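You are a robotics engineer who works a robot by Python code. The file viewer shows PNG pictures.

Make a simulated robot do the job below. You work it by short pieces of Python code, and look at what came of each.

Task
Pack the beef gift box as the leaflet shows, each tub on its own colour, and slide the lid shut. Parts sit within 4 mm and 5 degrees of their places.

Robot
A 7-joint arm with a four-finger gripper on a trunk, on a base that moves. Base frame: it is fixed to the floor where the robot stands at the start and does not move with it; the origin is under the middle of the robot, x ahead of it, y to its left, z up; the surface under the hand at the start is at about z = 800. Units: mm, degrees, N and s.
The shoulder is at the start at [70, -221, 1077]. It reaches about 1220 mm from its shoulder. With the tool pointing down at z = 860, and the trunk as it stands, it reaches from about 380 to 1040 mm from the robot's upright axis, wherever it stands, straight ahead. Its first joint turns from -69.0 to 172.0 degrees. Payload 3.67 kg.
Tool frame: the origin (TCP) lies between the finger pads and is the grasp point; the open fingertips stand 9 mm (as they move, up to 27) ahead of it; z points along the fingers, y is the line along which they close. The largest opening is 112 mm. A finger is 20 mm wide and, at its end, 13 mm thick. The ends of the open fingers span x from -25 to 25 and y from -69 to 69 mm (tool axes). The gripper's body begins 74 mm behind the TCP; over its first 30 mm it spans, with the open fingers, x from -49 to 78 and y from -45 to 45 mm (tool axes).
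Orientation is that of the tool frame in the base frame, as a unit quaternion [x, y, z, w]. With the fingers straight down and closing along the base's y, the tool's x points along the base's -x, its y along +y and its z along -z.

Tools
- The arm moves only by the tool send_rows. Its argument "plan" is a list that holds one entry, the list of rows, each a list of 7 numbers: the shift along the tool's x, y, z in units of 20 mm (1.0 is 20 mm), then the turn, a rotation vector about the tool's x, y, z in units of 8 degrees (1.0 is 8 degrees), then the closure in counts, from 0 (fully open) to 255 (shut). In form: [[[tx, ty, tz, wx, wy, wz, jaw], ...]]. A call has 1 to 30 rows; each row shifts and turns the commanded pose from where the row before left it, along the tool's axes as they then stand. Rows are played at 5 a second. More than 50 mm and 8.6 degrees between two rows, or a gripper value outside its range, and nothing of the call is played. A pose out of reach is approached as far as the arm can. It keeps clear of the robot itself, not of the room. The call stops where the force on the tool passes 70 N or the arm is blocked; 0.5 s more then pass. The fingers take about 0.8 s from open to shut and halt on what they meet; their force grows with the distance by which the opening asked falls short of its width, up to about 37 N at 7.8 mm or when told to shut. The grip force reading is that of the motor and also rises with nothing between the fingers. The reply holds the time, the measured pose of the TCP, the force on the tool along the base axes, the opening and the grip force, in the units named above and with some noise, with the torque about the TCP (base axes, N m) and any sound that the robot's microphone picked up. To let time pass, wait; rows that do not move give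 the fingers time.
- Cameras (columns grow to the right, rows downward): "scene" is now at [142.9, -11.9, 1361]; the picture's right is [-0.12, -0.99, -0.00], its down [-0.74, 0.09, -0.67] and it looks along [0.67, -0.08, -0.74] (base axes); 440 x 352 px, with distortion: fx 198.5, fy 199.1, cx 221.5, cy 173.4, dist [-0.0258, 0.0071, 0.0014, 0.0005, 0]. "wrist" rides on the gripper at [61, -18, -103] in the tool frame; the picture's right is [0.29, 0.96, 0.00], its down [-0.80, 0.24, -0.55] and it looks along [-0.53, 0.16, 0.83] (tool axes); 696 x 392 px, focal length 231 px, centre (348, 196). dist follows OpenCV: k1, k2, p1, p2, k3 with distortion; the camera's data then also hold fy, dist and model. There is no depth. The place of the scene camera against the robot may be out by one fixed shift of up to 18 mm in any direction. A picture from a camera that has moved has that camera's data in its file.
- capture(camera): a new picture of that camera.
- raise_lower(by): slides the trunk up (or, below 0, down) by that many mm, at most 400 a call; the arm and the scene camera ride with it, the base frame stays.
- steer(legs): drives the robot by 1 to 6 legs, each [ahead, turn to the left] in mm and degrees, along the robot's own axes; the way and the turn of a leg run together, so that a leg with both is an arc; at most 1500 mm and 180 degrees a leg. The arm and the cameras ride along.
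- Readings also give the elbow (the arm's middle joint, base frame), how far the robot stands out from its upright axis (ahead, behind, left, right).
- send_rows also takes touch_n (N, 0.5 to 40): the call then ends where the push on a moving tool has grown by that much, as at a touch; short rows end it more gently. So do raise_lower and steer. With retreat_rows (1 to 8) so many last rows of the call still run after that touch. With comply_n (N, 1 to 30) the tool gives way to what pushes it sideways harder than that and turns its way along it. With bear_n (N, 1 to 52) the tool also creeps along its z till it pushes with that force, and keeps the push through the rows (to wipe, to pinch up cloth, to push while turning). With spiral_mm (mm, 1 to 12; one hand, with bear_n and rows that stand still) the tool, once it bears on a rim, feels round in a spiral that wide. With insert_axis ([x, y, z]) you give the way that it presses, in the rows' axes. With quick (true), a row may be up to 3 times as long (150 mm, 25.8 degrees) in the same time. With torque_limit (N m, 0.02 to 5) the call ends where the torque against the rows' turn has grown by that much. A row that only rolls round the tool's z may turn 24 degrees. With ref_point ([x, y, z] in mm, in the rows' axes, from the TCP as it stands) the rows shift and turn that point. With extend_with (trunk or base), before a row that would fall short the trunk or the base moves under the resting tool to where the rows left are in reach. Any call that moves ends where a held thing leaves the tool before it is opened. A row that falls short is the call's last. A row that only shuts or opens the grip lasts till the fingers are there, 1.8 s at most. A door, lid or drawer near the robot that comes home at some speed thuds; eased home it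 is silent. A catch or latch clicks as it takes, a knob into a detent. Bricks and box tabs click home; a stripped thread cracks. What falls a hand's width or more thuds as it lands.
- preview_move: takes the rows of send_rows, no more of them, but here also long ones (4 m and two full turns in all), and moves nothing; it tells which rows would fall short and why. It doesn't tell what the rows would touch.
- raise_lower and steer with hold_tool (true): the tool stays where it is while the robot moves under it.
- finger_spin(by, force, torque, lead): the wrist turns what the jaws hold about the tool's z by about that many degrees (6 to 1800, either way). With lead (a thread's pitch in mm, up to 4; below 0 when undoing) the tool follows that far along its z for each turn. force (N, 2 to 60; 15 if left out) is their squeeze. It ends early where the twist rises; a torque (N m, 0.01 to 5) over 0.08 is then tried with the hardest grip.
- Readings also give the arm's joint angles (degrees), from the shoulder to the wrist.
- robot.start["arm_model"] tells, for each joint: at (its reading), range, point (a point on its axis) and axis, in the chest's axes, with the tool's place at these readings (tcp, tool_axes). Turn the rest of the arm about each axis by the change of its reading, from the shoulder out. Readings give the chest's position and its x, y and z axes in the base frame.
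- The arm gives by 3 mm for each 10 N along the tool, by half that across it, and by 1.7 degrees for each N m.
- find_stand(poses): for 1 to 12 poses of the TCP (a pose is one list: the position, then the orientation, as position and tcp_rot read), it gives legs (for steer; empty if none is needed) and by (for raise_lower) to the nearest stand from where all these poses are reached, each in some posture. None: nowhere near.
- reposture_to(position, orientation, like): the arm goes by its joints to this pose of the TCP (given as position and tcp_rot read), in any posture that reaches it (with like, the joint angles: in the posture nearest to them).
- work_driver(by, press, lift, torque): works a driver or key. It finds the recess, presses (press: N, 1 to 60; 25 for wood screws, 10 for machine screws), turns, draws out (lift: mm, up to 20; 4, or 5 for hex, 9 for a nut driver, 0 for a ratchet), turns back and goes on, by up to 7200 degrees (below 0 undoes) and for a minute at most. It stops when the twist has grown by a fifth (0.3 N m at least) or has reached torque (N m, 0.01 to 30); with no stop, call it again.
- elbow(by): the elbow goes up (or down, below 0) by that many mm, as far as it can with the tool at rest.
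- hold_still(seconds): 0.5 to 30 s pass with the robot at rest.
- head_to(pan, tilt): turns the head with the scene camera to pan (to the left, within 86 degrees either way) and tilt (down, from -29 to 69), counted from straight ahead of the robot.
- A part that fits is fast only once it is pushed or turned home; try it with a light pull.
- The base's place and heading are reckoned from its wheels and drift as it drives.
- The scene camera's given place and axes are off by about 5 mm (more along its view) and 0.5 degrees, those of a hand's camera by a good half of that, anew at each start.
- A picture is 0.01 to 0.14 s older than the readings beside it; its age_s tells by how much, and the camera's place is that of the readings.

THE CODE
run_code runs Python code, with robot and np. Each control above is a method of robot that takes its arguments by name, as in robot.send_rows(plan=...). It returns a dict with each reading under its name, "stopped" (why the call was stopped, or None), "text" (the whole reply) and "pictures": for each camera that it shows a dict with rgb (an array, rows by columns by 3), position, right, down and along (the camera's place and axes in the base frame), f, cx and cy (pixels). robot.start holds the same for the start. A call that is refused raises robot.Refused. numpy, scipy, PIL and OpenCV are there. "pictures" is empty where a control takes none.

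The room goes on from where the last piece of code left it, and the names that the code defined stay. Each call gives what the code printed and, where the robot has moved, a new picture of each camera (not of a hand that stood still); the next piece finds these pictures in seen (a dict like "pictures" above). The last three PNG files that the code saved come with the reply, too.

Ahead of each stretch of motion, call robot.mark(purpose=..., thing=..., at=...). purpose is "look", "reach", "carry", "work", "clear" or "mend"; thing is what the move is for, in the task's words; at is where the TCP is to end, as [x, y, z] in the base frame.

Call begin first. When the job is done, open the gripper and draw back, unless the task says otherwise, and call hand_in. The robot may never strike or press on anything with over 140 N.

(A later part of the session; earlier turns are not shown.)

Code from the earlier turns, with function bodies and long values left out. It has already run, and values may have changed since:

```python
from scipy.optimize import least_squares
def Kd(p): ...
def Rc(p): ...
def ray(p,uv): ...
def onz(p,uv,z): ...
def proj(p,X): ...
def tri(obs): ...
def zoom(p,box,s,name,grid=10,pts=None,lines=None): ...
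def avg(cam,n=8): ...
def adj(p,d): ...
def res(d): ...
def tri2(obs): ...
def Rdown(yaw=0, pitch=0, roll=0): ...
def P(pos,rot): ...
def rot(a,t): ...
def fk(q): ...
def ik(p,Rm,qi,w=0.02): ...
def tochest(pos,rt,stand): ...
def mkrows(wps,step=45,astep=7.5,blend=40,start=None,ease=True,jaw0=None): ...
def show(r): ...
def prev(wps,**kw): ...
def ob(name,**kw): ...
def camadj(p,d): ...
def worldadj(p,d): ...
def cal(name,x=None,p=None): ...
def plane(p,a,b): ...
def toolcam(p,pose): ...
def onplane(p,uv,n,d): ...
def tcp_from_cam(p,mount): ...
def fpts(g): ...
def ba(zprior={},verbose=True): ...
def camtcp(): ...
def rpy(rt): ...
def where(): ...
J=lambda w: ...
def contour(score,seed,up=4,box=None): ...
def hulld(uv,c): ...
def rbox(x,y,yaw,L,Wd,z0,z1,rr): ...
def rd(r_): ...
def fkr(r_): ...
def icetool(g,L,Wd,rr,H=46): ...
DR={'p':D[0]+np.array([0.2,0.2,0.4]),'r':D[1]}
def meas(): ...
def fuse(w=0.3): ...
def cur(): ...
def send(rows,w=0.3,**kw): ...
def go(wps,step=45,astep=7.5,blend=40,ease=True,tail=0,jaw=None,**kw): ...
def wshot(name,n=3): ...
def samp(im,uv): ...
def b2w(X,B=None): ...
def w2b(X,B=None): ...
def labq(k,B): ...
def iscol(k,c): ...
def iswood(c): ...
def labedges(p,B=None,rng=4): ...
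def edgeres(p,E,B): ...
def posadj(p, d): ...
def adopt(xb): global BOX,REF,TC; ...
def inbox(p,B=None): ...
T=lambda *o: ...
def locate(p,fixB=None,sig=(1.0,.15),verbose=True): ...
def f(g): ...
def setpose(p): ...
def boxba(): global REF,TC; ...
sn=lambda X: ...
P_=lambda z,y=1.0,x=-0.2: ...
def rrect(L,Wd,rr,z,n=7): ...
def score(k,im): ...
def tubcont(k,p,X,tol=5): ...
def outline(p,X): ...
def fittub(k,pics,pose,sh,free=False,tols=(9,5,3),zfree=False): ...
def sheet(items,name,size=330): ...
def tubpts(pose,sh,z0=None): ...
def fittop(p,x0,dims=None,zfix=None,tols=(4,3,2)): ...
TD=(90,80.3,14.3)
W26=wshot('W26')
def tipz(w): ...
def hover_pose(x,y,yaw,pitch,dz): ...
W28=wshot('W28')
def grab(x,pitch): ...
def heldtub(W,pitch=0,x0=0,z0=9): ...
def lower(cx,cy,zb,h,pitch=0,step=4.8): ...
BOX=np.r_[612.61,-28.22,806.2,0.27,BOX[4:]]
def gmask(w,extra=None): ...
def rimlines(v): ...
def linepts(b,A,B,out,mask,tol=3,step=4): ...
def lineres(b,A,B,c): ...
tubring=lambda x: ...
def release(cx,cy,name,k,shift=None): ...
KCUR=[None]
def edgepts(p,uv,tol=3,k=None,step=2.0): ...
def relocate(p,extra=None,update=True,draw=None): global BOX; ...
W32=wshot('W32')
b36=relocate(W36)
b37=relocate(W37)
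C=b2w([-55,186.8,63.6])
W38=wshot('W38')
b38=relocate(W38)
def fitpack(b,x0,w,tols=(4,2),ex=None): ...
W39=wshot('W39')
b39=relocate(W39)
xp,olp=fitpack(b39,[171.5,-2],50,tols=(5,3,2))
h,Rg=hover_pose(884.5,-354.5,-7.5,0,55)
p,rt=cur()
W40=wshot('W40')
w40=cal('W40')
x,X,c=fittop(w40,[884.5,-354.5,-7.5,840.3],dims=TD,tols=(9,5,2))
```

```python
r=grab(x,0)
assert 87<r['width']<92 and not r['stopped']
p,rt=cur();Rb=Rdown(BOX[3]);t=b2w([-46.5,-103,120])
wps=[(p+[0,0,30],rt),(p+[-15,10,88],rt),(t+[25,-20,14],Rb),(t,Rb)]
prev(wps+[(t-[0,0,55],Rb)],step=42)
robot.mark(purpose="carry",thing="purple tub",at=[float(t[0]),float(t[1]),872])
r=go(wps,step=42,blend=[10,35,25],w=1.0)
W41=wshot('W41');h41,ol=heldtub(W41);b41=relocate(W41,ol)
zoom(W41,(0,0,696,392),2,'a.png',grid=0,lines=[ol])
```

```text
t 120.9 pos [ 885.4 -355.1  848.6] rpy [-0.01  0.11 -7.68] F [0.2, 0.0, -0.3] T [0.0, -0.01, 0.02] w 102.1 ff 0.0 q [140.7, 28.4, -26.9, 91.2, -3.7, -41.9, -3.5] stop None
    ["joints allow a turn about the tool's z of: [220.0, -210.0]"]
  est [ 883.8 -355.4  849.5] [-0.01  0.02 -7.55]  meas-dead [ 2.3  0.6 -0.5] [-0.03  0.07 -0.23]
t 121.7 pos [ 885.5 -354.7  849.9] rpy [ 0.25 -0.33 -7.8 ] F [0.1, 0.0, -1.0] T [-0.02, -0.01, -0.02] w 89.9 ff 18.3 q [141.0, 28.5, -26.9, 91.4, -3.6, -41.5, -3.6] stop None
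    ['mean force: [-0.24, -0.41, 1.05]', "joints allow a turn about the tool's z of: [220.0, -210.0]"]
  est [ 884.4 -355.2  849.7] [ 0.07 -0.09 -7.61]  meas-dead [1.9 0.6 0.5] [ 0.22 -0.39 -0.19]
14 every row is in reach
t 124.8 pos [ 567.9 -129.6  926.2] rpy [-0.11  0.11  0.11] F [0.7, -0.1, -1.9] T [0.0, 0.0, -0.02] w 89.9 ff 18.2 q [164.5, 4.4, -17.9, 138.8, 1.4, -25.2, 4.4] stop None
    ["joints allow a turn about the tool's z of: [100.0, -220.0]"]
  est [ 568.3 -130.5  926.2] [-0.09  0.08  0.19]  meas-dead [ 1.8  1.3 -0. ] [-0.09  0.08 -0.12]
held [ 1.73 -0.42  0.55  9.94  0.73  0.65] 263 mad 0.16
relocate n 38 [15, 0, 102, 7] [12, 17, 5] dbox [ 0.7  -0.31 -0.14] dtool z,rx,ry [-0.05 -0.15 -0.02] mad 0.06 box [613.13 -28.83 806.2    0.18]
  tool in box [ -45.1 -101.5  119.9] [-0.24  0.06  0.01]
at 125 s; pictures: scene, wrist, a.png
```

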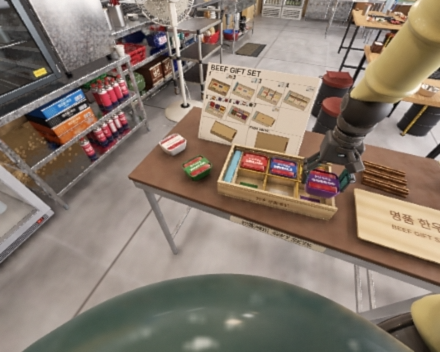

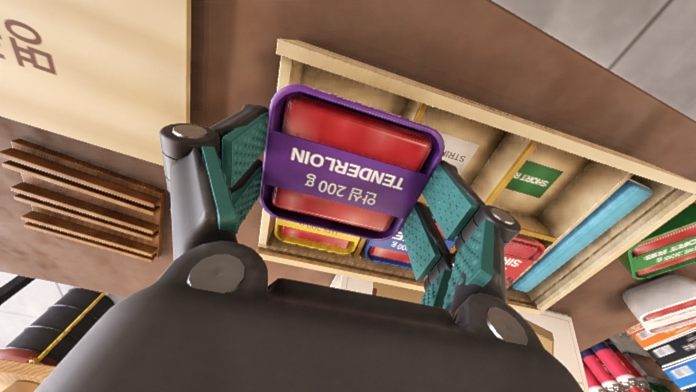

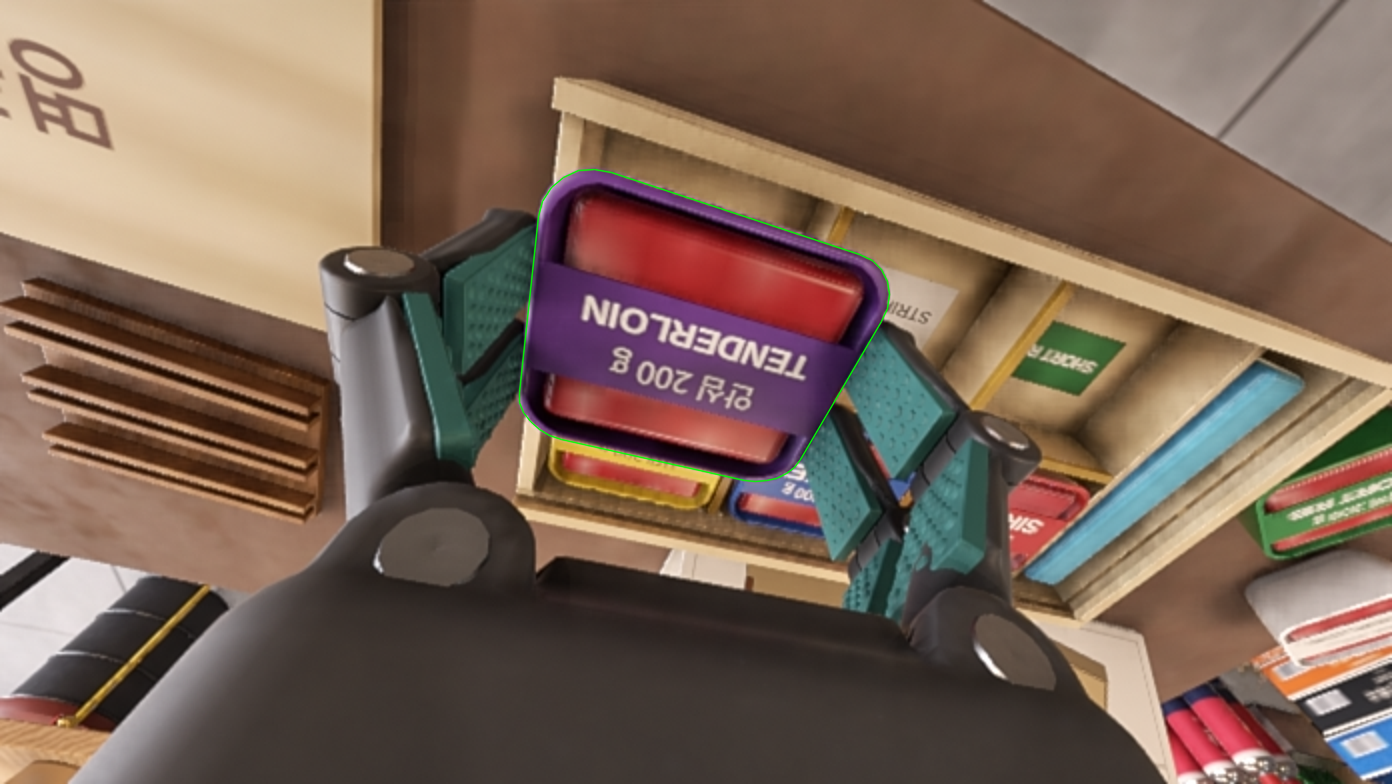

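```python
def rimlines(v):
    xo,yl,yr,zr,zw=v
    return [((xo,yr+5,zr),(xo,yl-3,zr),(1,0,0)),((-xo,yr+5,zr),(-xo,yl-3,zr),(-1,0,0)),((-xo+3,yl,zr),(xo-3,yl,zr),(0,1,0)),((-80,yr,zw),(80,yr,zw),(0,-1,0)),((-90.5,yr+15,zr),(-90.5,yl-15,zr),(1,0,0))]
setpose(W41);b41=relocate(W41,ol)
h41[2]=0.2
r=lower(-46.5,-103,66,h41)
W42=wshot('W42',2);b42=relocate(W42,ol,draw='b.png')
e=w2b(DR['p'])[:2]+[-h41[0],h41[1]]-[-46.5,-103];print('err',e)
if not r['stopped'] and np.abs(e).max()<1.8:
    KCUR[0]='purple';W43,b43=release(-46.5,-103,'W43','purple')
```

```text
relocate n 38 [15, 0, 102, 7, 120] [12, 17, 5] dbox [ 0.41 -0.04  0.06] dtool z,rx,ry [ 0.25 -0.06 -0.07] mad 0.07 box [613.54 -28.87 806.2    0.24]
  tool in box [ -45.7 -101.4  120.2] [-0.29 -0.01 -0.05]
t 127.9 pos [ 569.9 -132.4  872.3] rpy [ 0.11 -0.12  0.57] F [0.3, 0.5, -2.7] T [0.01, 0.02, 0.02] w 89.9 ff 17.9 q [157.8, 6.9, -17.4, 139.5, 1.3, -17.1, 3.9] stop None
    ["joints allow a turn about the tool's z of: [130.0, -250.0]"]
  est [ 569.4 -131.8  872.2] [ 0.01 -0.05  0.47]  meas-dead [ 0.6 -0.6 -0.1] [ 0.04 -0.18  0.09]
  in box [ -44.6 -102.7   66. ]
relocate n 35 [0, 0, 55, 6, 86] [14, 14, 34] dbox [-1.01  0.65  0.04] dtool z,rx,ry [-0.09 -0.1  -0.02] mad 0.07 box [612.54 -28.22 806.2    0.28]
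  tool in box [ -43.6 -103.4   65.9] [-0.09 -0.08  0.19]
err [ 1.12533341 -0.79036791]
t 128.6 pos [ 570.  -132.7  872.1] rpy [ 0.11 -0.12  0.57] F [0.0, 0.8, -1.2] T [-0.01, -0.03, -0.04] w 98.1 ff 0.0 q [157.8, 7.0, -17.4, 139.5, 1.3, -17.1, 3.9] stop None
    ['mean force: [0.07, 0.21, -0.34]', "joints allow a turn about the tool's z of: [130.0, -250.0]"]
  est [ 569.5 -132.   872.1] [-0.04 -0.11  0.48]  meas-dead [ 0.5 -0.5 -0.1] [ 0.17 -0.1   0.05]
relocate n 40 [0, 0, 55, 6, 86] [37, 16, 32] dbox [0.35 0.28 0.02] dtool z,rx,ry [ 0.29 -0.04 -0.02] mad 0.07 box [612.89 -27.94 806.2    0.29]
  tool in box [ -43.9 -103.8   66.1] [-0.07 -0.13  0.19]
top [ -45.71 -104.34    1.19   40.73   90.     80.3    14.3 ] 246 mad 0.16
  off [ 0.8 -1.3]
at 129 s; pictures: scene, wrist, b.png, a.png
```

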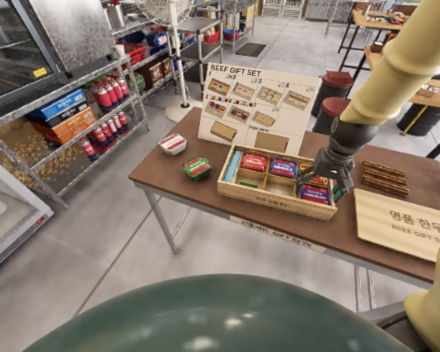

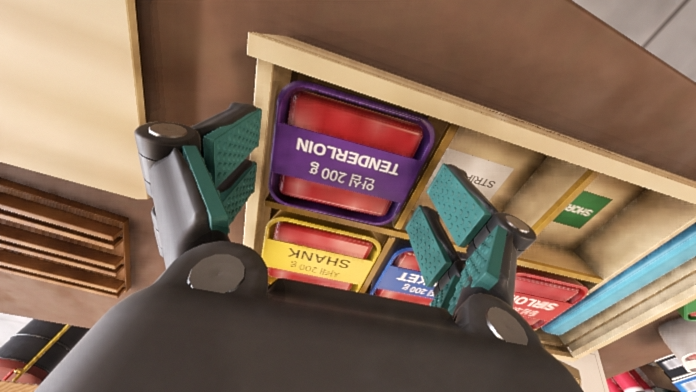

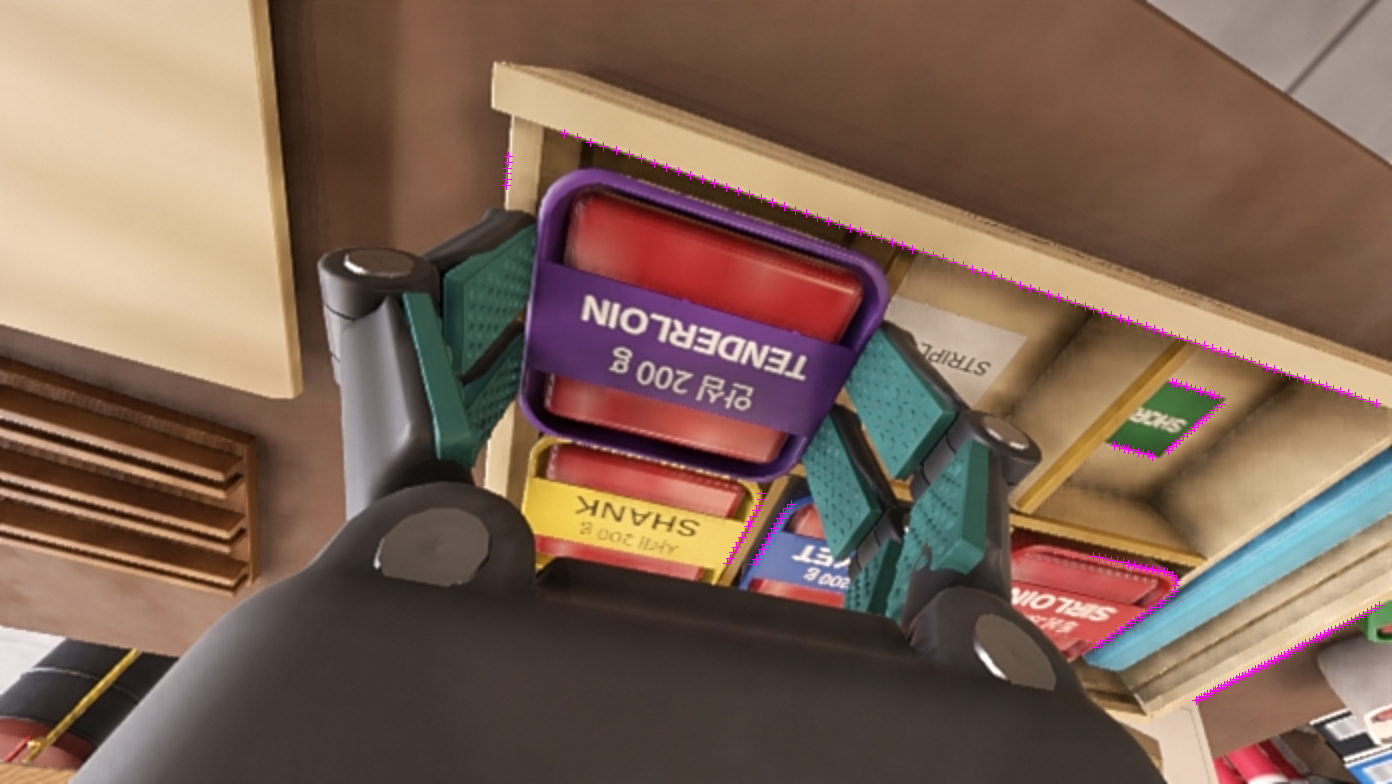

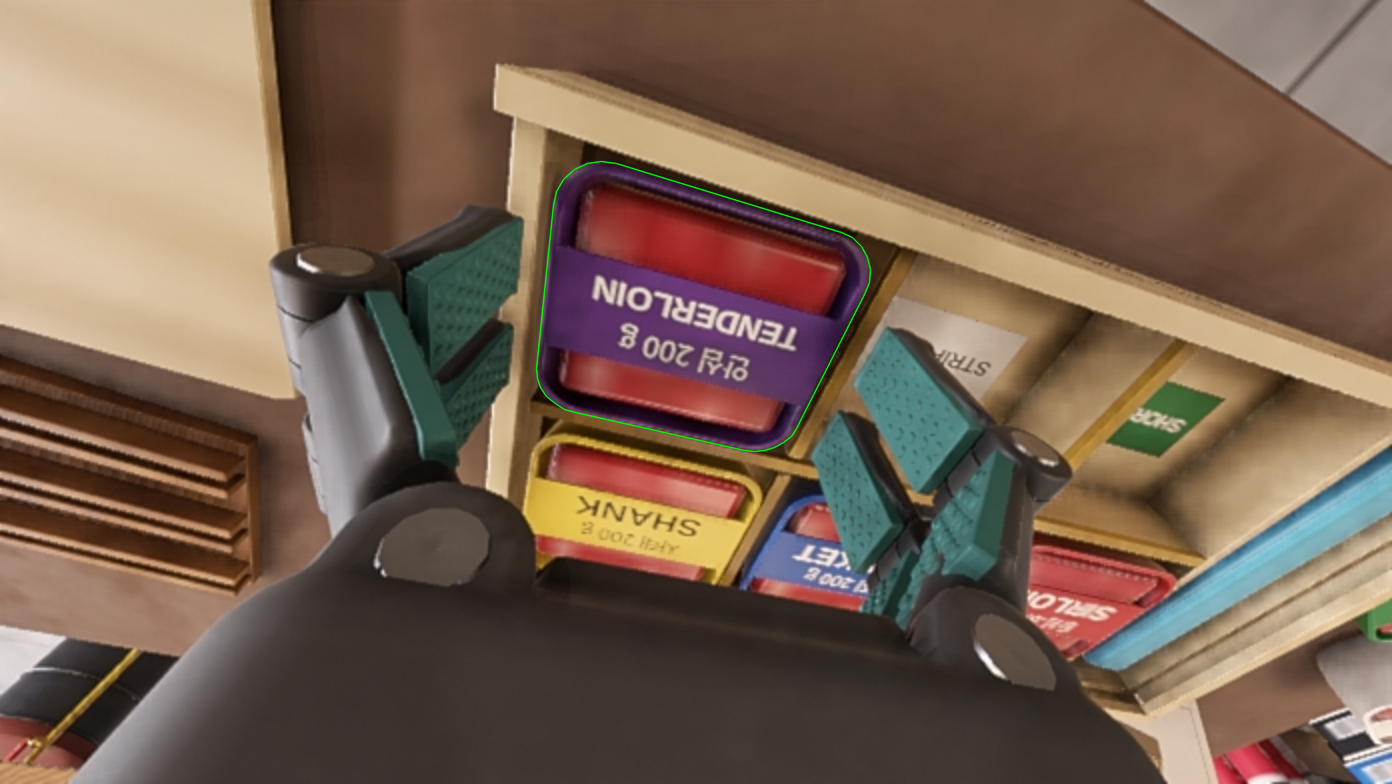

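```python
h,Rg=hover_pose(679.5,410,63.3,0,55)
robot.mark(purpose="reach",thing="white tub",at=[float(h[0]),float(h[1]),850])
p,rt=cur()
r=go([(p+[0,5,58],rt),((650,290,935),Rdown(52),J(108)),(h,Rg)],step=45,blend=[25,70],w=1.0)
W44=wshot('W44');w44=cal('W44');KCUR[0]='white'
x,X,c=fittop(w44,[679.5,410,63.3,840.3],dims=TD,tols=(9,5,2))
zoom(W44,(0,0,696,392),2,'a.png',grid=0,lines=[outline(w44,X)])
```

```text
t 132.7 pos [677.2 409.9 907.9] rpy [-0.02 -0.26 63.44] F [0.0, -0.6, -0.5] T [-0.01, 0.03, -0.02] w 108.5 ff 0.0 q [136.1, -13.6, 20.7, 85.6, -6.5, -49.0, -10.7] stop None
    ["joints allow a turn about the tool's z of: [10.0, -200.0]"]
  est [677.4 410.  908.4] [-0.05 -0.28 63.42]  meas-dead [-2.1  0.   3.7] [ 0.23 -0.17  0.12]
top [677.54 410.73  62.74 840.81  90.    80.3   14.3 ] 204 mad 0.03
at 133 s; pictures: scene, wrist, a.png
```

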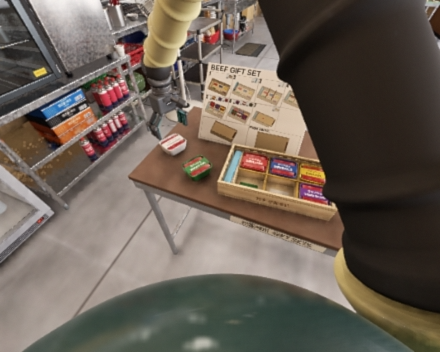

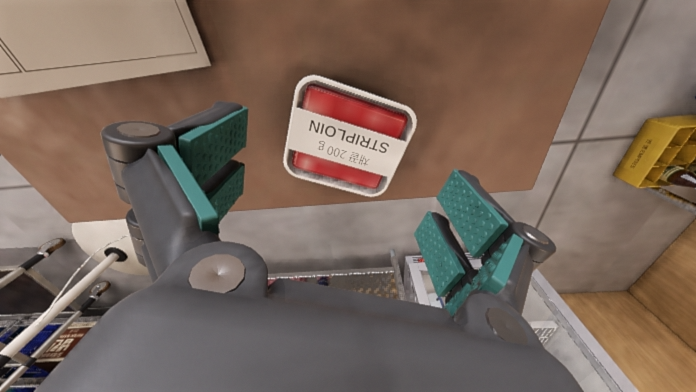

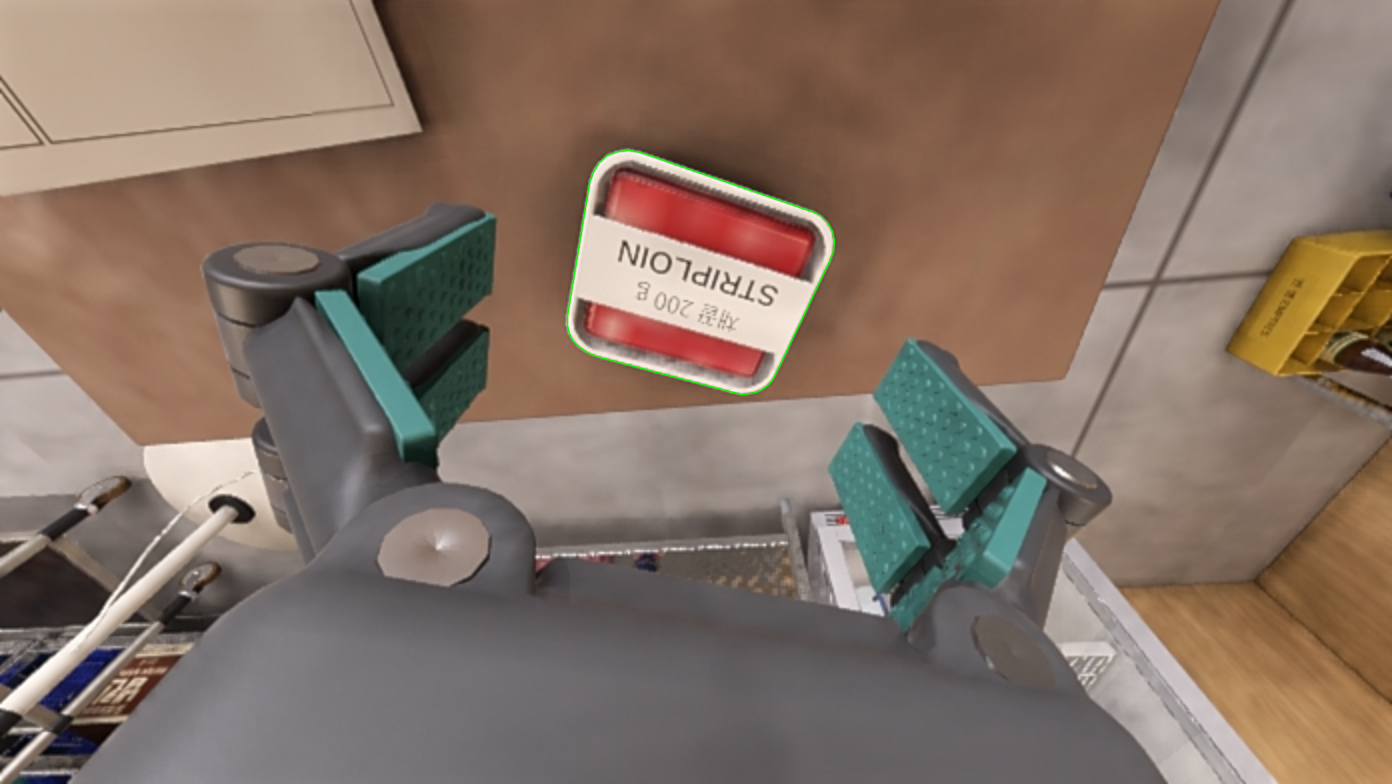

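```python
r=grab(x,0)
assert 87<r['width']<92 and not r['stopped']
p,rt=cur();Rb=Rdown(BOX[3]);t=b2w([-46.5,0,120])
robot.mark(purpose="carry",thing="white tub",at=[float(t[0]),float(t[1]),866])
r=go([(p+[0,0,30],rt),(p+[-8,-15,90],rt),(t+[8,50,14],Rdown(4)),(t,Rb)],step=42,blend=[10,35,30],w=1.0)
W45=wshot('W45');h45,ol=heldtub(W45);b45=relocate(W45,ol)
zoom(W45,(0,0,696,392),2,'a.png',grid=0,lines=[ol])
```

```text
t 134.4 pos [680.6 409.6 847. ] rpy [ 0.16  0.04 62.83] F [0.2, -0.7, -0.4] T [-0.01, -0.02, 0.01] w 102.2 ff 0.0 q [131.7, -14.8, 19.3, 85.4, -6.9, -45.0, -10.1] stop None
    ["joints allow a turn about the tool's z of: [10.0, -200.0]"]
  est [678.3 410.5 849.5] [ 0.04 -0.01 62.79]  meas-dead [ 2.7 -0.8 -2.4] [0.08 0.09 0.16]
t 135.4 pos [679.6 409.9 849.4] rpy [ 0.16  0.04 62.83] F [-1.0, -0.1, 1.0] T [0.05, 0.08, -0.04] w 89.7 ff 14.9 q [131.7, -14.7, 19.3, 85.5, -6.8, -45.1, -10.1] stop None
    ['mean force: [-0.04, 0.43, 0.76]', "joints allow a turn about the tool's z of: [10.0, -200.0]"]
  est [678.6 410.3 849.3] [ 0.09  0.01 62.8 ]  meas-dead [ 0.8 -0.7 -0.5] [0.01 0.18 0.03]
t 138.9 pos [563.6 -28.5 924.1] rpy [-0.11  0.11  0.23] F [-0.7, 0.6, -1.8] T [-0.07, 0.0, 0.03] w 89.7 ff 15.0 q [162.4, -1.4, -5.9, 136.5, 6.7, -26.3, 12.9] stop None
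    ["joints allow a turn about the tool's z of: [70.0, -260.0]"]
  est [564.3 -27.9 925.8] [-0.17  0.02  0.21]  meas-dead [-2.1  0.3 -0.4] [-0.17  0.02 -0.09]
held [ 0.93 -0.43  0.36  8.74 -0.35  0.43] 259 mad 0.24
relocate n 17 [26, 0, 45, 51, 120] [0, 12, 17, 84] dbox [ 0.05 -0.16  0.03] dtool z,rx,ry [0.06 0.04 0.02] mad 0.06 box [612.94 -28.11 806.2    0.33]
  tool in box [-48.7   0.5 119.7] [-0.13  0.04 -0.12]
at 139 s; pictures: scene, wrist, a.png
```

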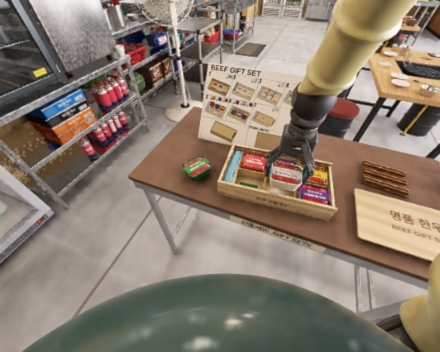

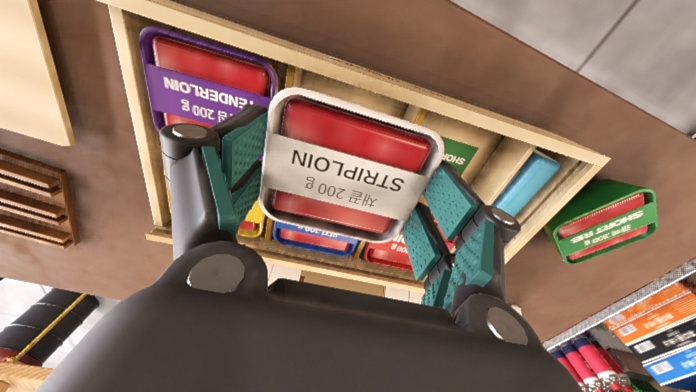

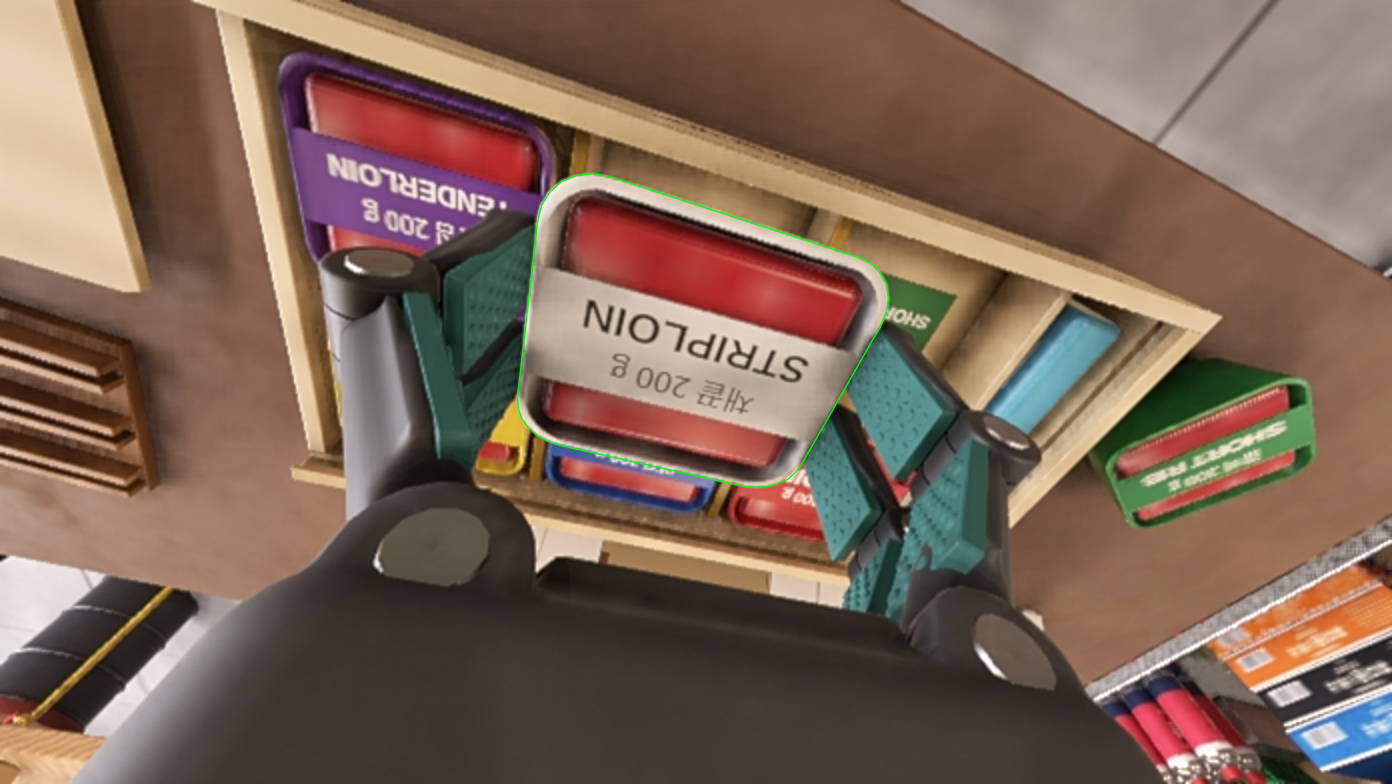

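```python
h45[2]=0.1
r=lower(-47.3,0.2,60.8,h45)
W46=wshot('W46',2);b46=relocate(W46,ol)
e=w2b(DR['p'])[:2]+[-h45[0],h45[1]]-[-46.5,0];print('err',e)
if not r['stopped'] and np.abs(e).max()<1.8:
    KCUR[0]='white';W47,b47=release(-46.5,0,'W47','white')
```

```text
t 142.0 pos [567.8 -28.3 866.6] rpy [0.   0.11 0.23] F [-0.1, 0.4, -1.9] T [0.02, -0.01, 0.04] w 89.7 ff 14.9 q [154.9, 0.2, -5.4, 136.8, 7.0, -18.4, 12.5] stop None
    ["joints allow a turn about the tool's z of: [90.0, -260.0]"]
  est [567.  -27.9 866.9] [0.   0.03 0.35]  meas-dead [ 1.5 -0.4 -0.3] [ 0.01  0.09 -0.24]
  in box [-45.9   0.5  60.7]
relocate n 35 [3, 0, 73, 105, 108] [49, 12, 13, 152] dbox [-1.16  0.6   0.15] dtool z,rx,ry [0.63 0.03 0.17] mad 0.16 box [611.79 -27.5  806.2    0.47]
  tool in box [-44.8   0.   61.3] [ 0.03  0.2  -0.12]
err [ 0.80432218 -0.42574159]
t 143.0 pos [568.  -28.6 866.5] rpy [0.11 0.11 0.34] F [-0.2, 0.1, 0.3] T [0.03, 0.01, 0.03] w 98.5 ff 0.1 q [154.9, 0.2, -5.5, 136.7, 7.0, -18.4, 12.5] stop None
    ['mean force: [-0.01, -0.06, -0.91]', "joints allow a turn about the tool's z of: [90.0, -260.0]"]
  est [567.5 -28.  867.3] [0.04 0.15 0.3 ]  meas-dead [ 1.6 -0.6 -0.8] [ 0.03 -0.15 -0.16]
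relocate n 35 [3, 0, 72, 104, 108] [40, 32, 14, 141] dbox [ 0.17  0.03 -0.05] dtool z,rx,ry [-0.29  0.03  0.03] mad 0.17 box [611.96 -27.47 806.2    0.43]
  tool in box [-44.5  -0.2  60.8] [ 0.07  0.19 -0.12]
top [-45.51  -0.78  -0.28  40.38  90.    80.3   14.3 ] 259 mad 0.05
  off [ 1.  -0.8]
at 143 s; pictures: scene, wrist, a.png
```

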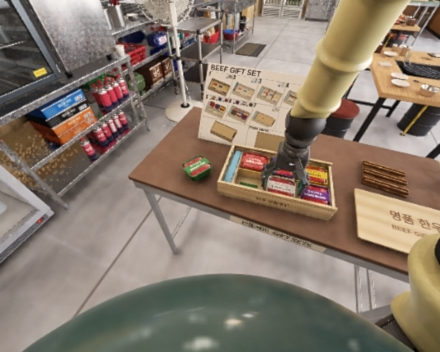

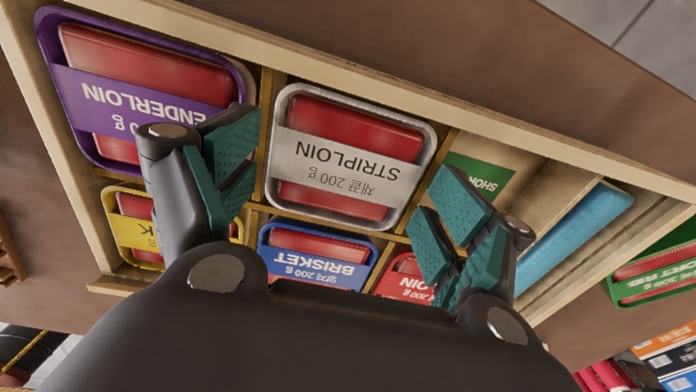

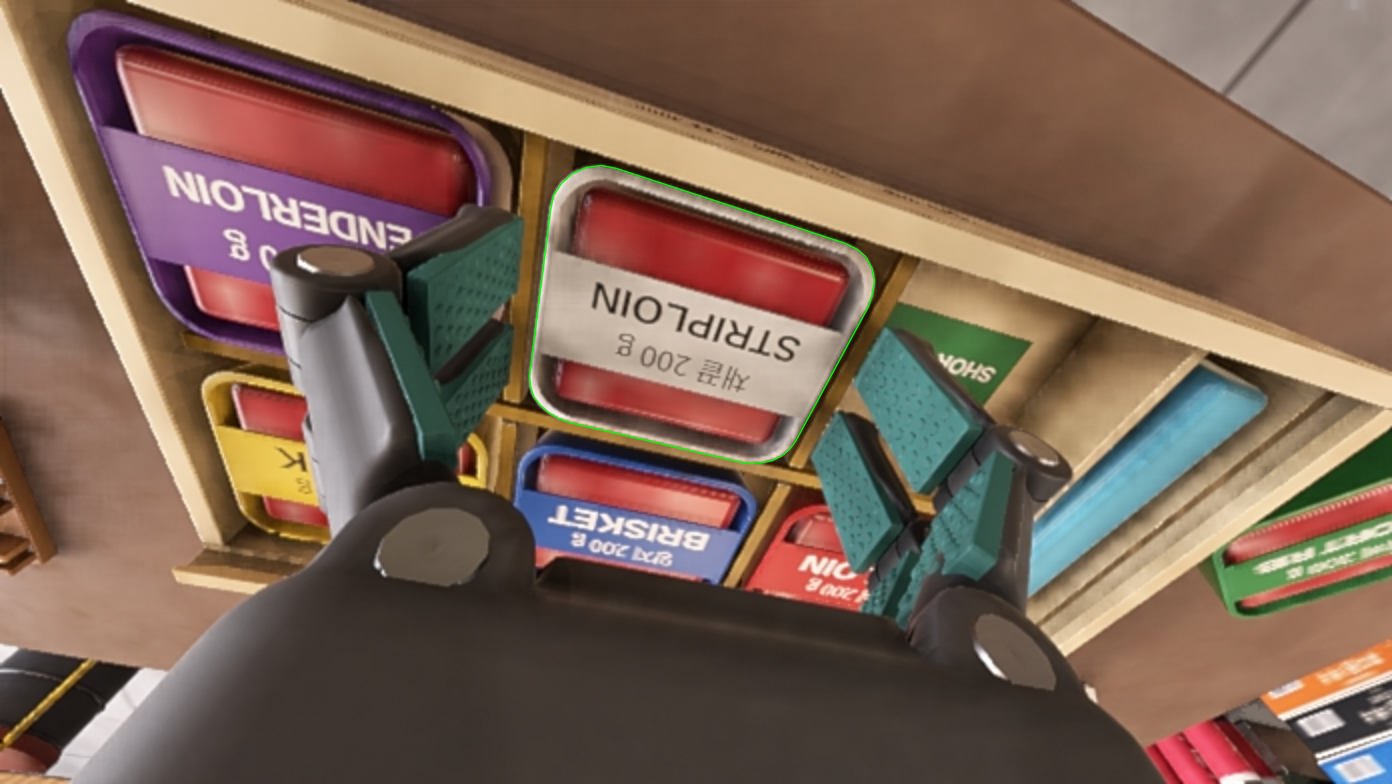

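```python
h,Rg=hover_pose(583,266.5,56,0,55)
robot.mark(purpose="reach",thing="green tub",at=[float(h[0]),float(h[1]),850])
p,rt=cur()
r=go([(p+[0,5,60],rt),((580,200,928),Rdown(46),J(108)),(h,Rg)],step=45,blend=[25,50],w=1.0)
W48=wshot('W48');w48=cal('W48');KCUR[0]='green'
x,X,c=fittop(w48,[583,266.5,56,840.3],dims=TD,tols=(9,5,2))
zoom(W48,(0,0,696,392),2,'a.png',grid=0,lines=[outline(w48,X)])
```

```text
t 145.7 pos [582.9 268.6 906.4] rpy [-0.1   0.05 56.21] F [0.5, 0.4, 0.1] T [-0.03, 0.04, -0.01] w 107.4 ff 0.1 q [148.8, -8.8, 20.3, 112.6, -5.8, -35.5, -5.1] stop None
    ["joints allow a turn about the tool's z of: [20.0, -220.0]"]
  est [582.7 267.6 906.2] [-0.13  0.08 56.07]  meas-dead [-0.3  1.1  1.5] [-0.14 -0.06  0.07]
top [581.78 268.69  55.55 840.91  90.    80.3   14.3 ] 206 mad 0.08
at 146 s; pictures: scene, wrist, a.png
```

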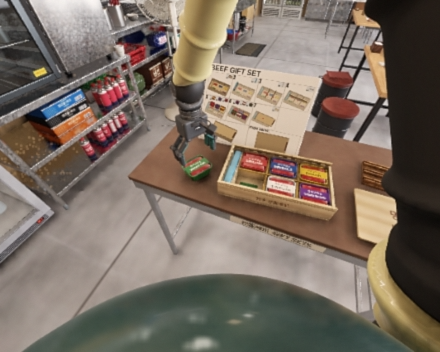

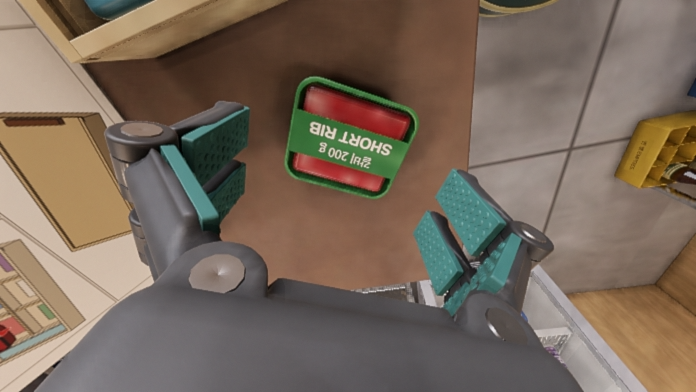

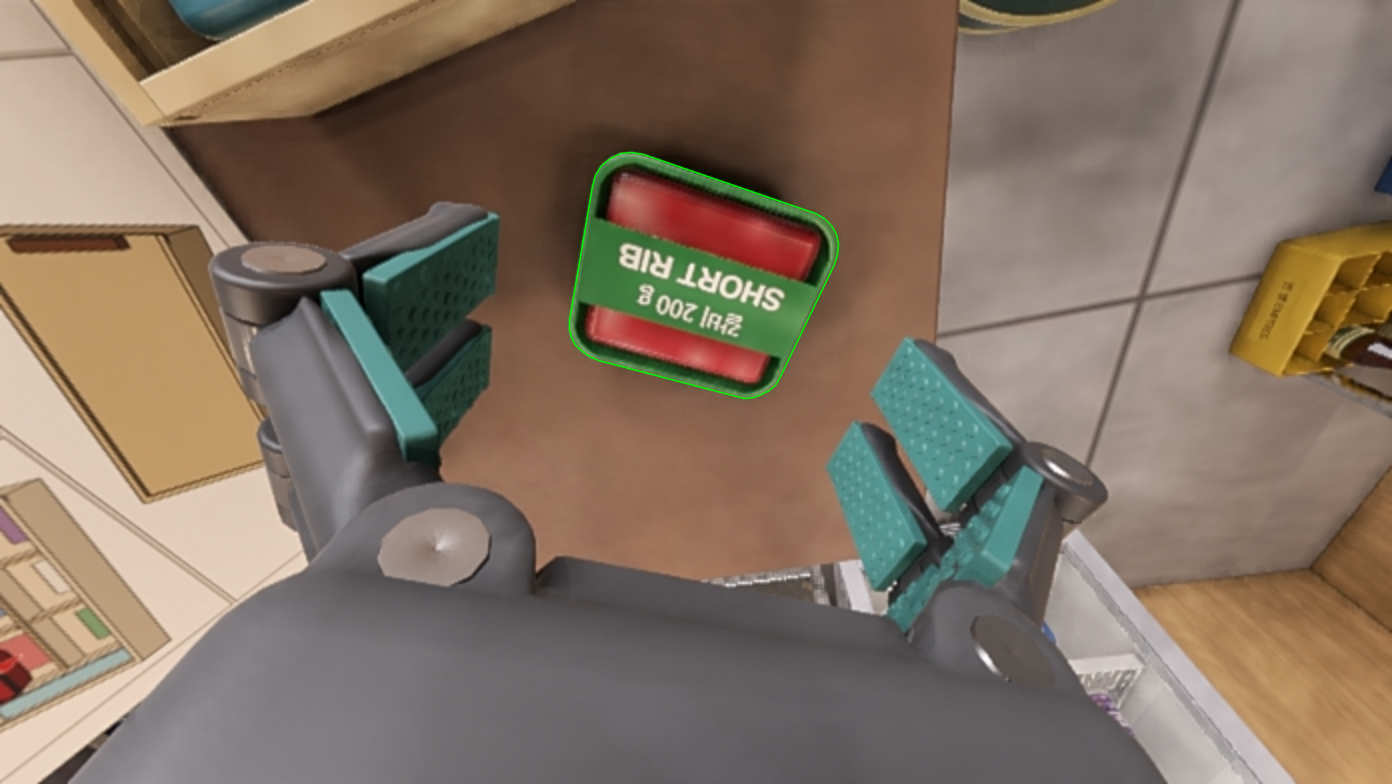

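```python
r=grab(x,0)
assert 87<r['width']<92 and not r['stopped']
p,rt=cur();Rb=Rdown(BOX[3]);t=b2w([-46.5,103,120])
robot.mark(purpose="carry",thing="green tub",at=[float(t[0]),float(t[1]),870])
r=go([(p+[0,0,30],rt),(p+[0,-3,92],Rdown(50)),(t+[2,25,14],Rdown(4)),(t,Rb)],step=42,blend=[10,22,20],w=1.0)
W49=wshot('W49');h49,ol=heldtub(W49);b49=relocate(W49,ol)
zoom(W49,(0,0,696,392),2,'a.png',grid=0,lines=[ol])
```

```text
t 147.3 pos [582.8 267.4 847.8] rpy [-0.11 -0.2  55.44] F [0.6, -0.2, -0.3] T [0.0, 0.03, 0.04] w 101.8 ff 0.0 q [144.1, -10.6, 19.1, 113.0, -6.0, -29.8, -4.5] stop None
    ["joints allow a turn about the tool's z of: [20.0, -220.0]"]
  est [582.1 268.3 850. ] [-0.03 -0.06 55.55]  meas-dead [ 1.  -1.1 -1.1] [ 0.12 -0.21  0.01]
t 148.1 pos [583.8 267.1 850.2] rpy [-0.11 -0.2  55.44] F [-0.7, 0.1, 1.3] T [-0.02, -0.02, 0.03] w 89.7 ff 18.3 q [144.1, -10.6, 19.1, 113.0, -6.0, -29.9, -4.5] stop None
    ['mean force: [-0.61, 0.0, 0.82]', "joints allow a turn about the tool's z of: [20.0, -220.0]"]
  est [582.3 268.  850. ] [-0.05 -0.1  55.55]  meas-dead [ 0.9 -1.   0.3] [ 0.07 -0.12  0.01]
t 150.7 pos [564.   75.6 923.4] rpy [ 0.11 -0.23  0.34] F [0.6, 0.5, -2.4] T [-0.02, 0.0, 0.01] w 89.7 ff 17.6 q [159.9, -7.3, 3.9, 130.9, 11.3, -28.8, 20.1] stop None
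    ["joints allow a turn about the tool's z of: [30.0, -260.0]"]
  est [564.3  75.6 924.4] [ 0.02 -0.22  0.42]  meas-dead [-0.4  0.4 -1.8] [ 0.02 -0.22 -0.01]
held [-0.39 -0.21  0.14 10.34  0.7   0.32] 185 mad 0.2
relocate n 0 [39, 0, 36, 29, 81] [97, 0, 12, 85, 81] dbox [ 0.6   0.38 -0.07] dtool z,rx,ry [1.27 0.21 0.23] mad 0.16 box [612.56 -27.09 806.2    0.35]
  tool in box [-47.6 103.  119.4] [0.23 0.01 0.06]
at 151 s; pictures: scene, wrist, a.png
```

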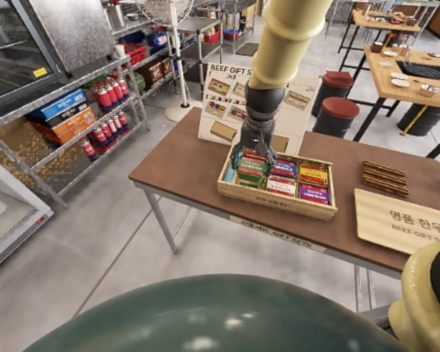

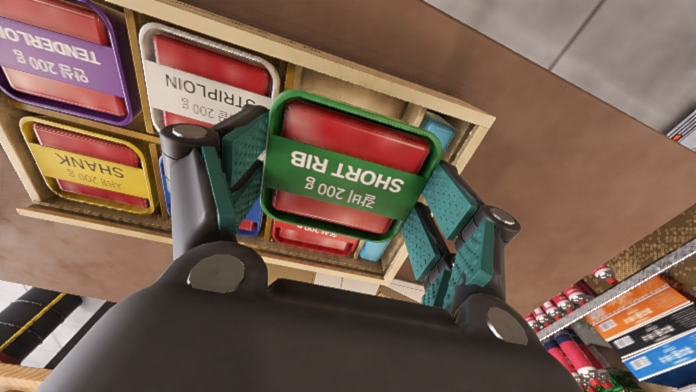

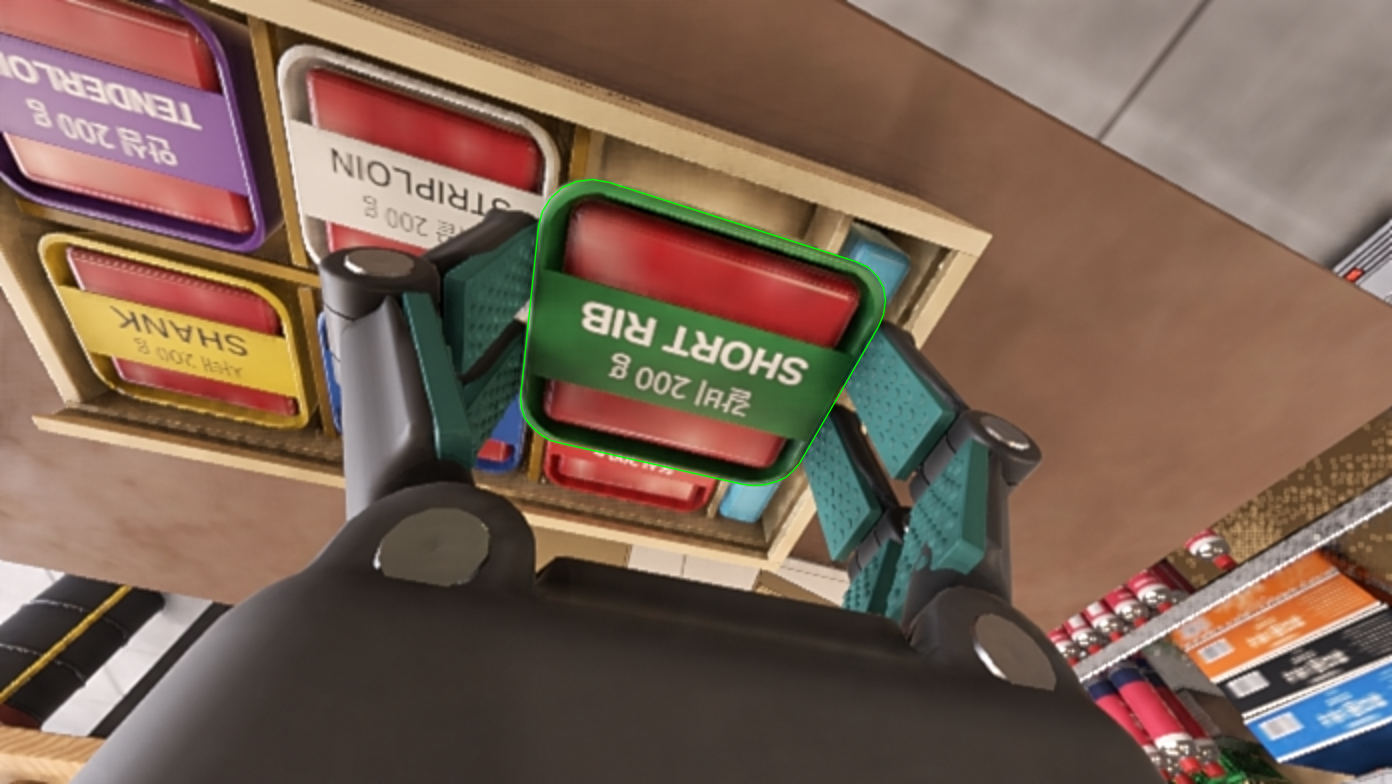

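```python
h49[2]=0.1
r=lower(-47.3,103.2,64,h49)
W50=wshot('W50',2);b50=relocate(W50,ol)
e=w2b(DR['p'])[:2]+[-h49[0],h49[1]]-[-46.5,103];print('err',e)
if not r['stopped'] and np.abs(e).max()<1.8:
    KCUR[0]='green';W51,b51=release(-46.5,103,'W51','green')
```

```text
t 153.7 pos [563.7  74.5 869.3] rpy [ 0.11 -0.23  0.46] F [0.3, -1.5, -2.0] T [0.03, 0.01, -0.04] w 89.7 ff 18.3 q [153.6, -7.1, 4.2, 131.6, 11.8, -21.8, 19.8] stop None
    ["joints allow a turn about the tool's z of: [40.0, -270.0]"]
  est [564.1  75.7 870. ] [-0.01 -0.05  0.46]  meas-dead [-0.3 -1.2 -0.8] [-0.03 -0.18  0.02]
  in box [-47.8 103.   63.8]
relocate n 0 [24, 0, 19, 0, 49] [84, 48, 12, 66, 138] dbox [ 0.15 -0.51 -0.15] dtool z,rx,ry [ 0.56 -0.06  0.17] mad 0.19 box [612.7 -27.6 806.2   0.2]
  tool in box [-48.2 103.4  64.3] [-0.07  0.11  0.26]
err [-1.32257254  0.21741061]
t 154.7 pos [563.9  74.4 869.2] rpy [ 0.11 -0.23  0.46] F [-0.2, -0.6, 0.5] T [-0.02, -0.01, -0.02] w 98.4 ff 0.1 q [153.5, -7.1, 4.2, 131.5, 11.8, -21.8, 19.8] stop None
    ['mean force: [-0.03, 0.01, -0.46]', "joints allow a turn about the tool's z of: [40.0, -270.0]"]
  est [564.2  75.4 870.1] [-0.06  0.03  0.46]  meas-dead [ 0.1 -0.8 -1.3] [ 0.05 -0.29  0.02]
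relocate n 0 [24, 0, 18, 0, 74] [83, 40, 30, 63, 131] dbox [-0.21 -0.43 -0.  ] dtool z,rx,ry [-0.29  0.01  0.06] mad 0.2 box [612.49 -28.03 806.2    0.2 ]
  tool in box [-48.  103.6  63.6] [-0.04  0.09  0.27]
top [-46.8  103.17   0.02  40.33  90.    80.3   14.3 ] 251 mad 0.15
  off [-0.3  0.2]
at 155 s; pictures: scene, wrist, a.png
```

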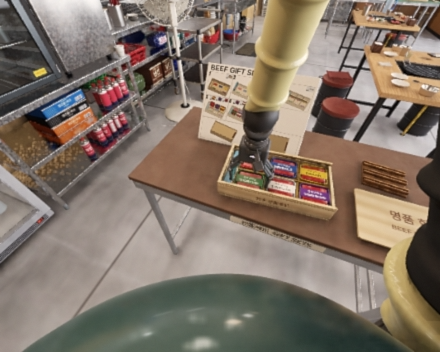

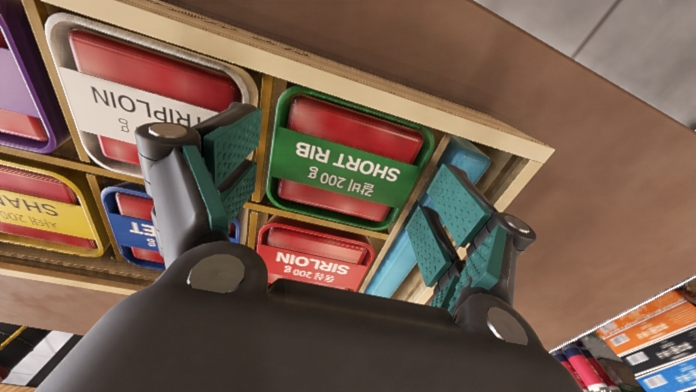

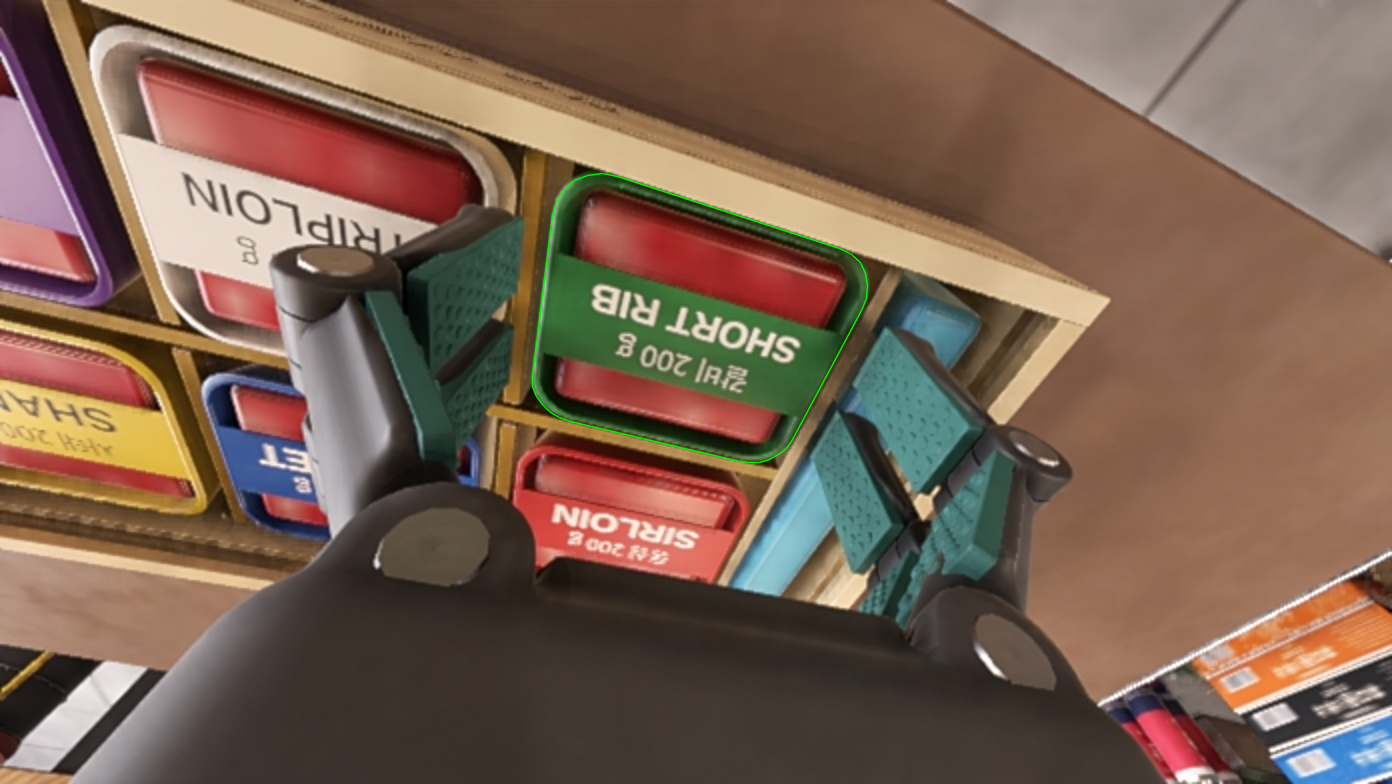

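```python
zoom(W28,(560,90,696,190),10,'a.png',grid=5)
zoom(W32,(560,0,660,80),13,'b.png',grid=5)
zoom(W26,(60,0,160,100),11,'c.png',grid=5)
```

```text
at 155 s; pictures: a.png, b.png, c.png
```

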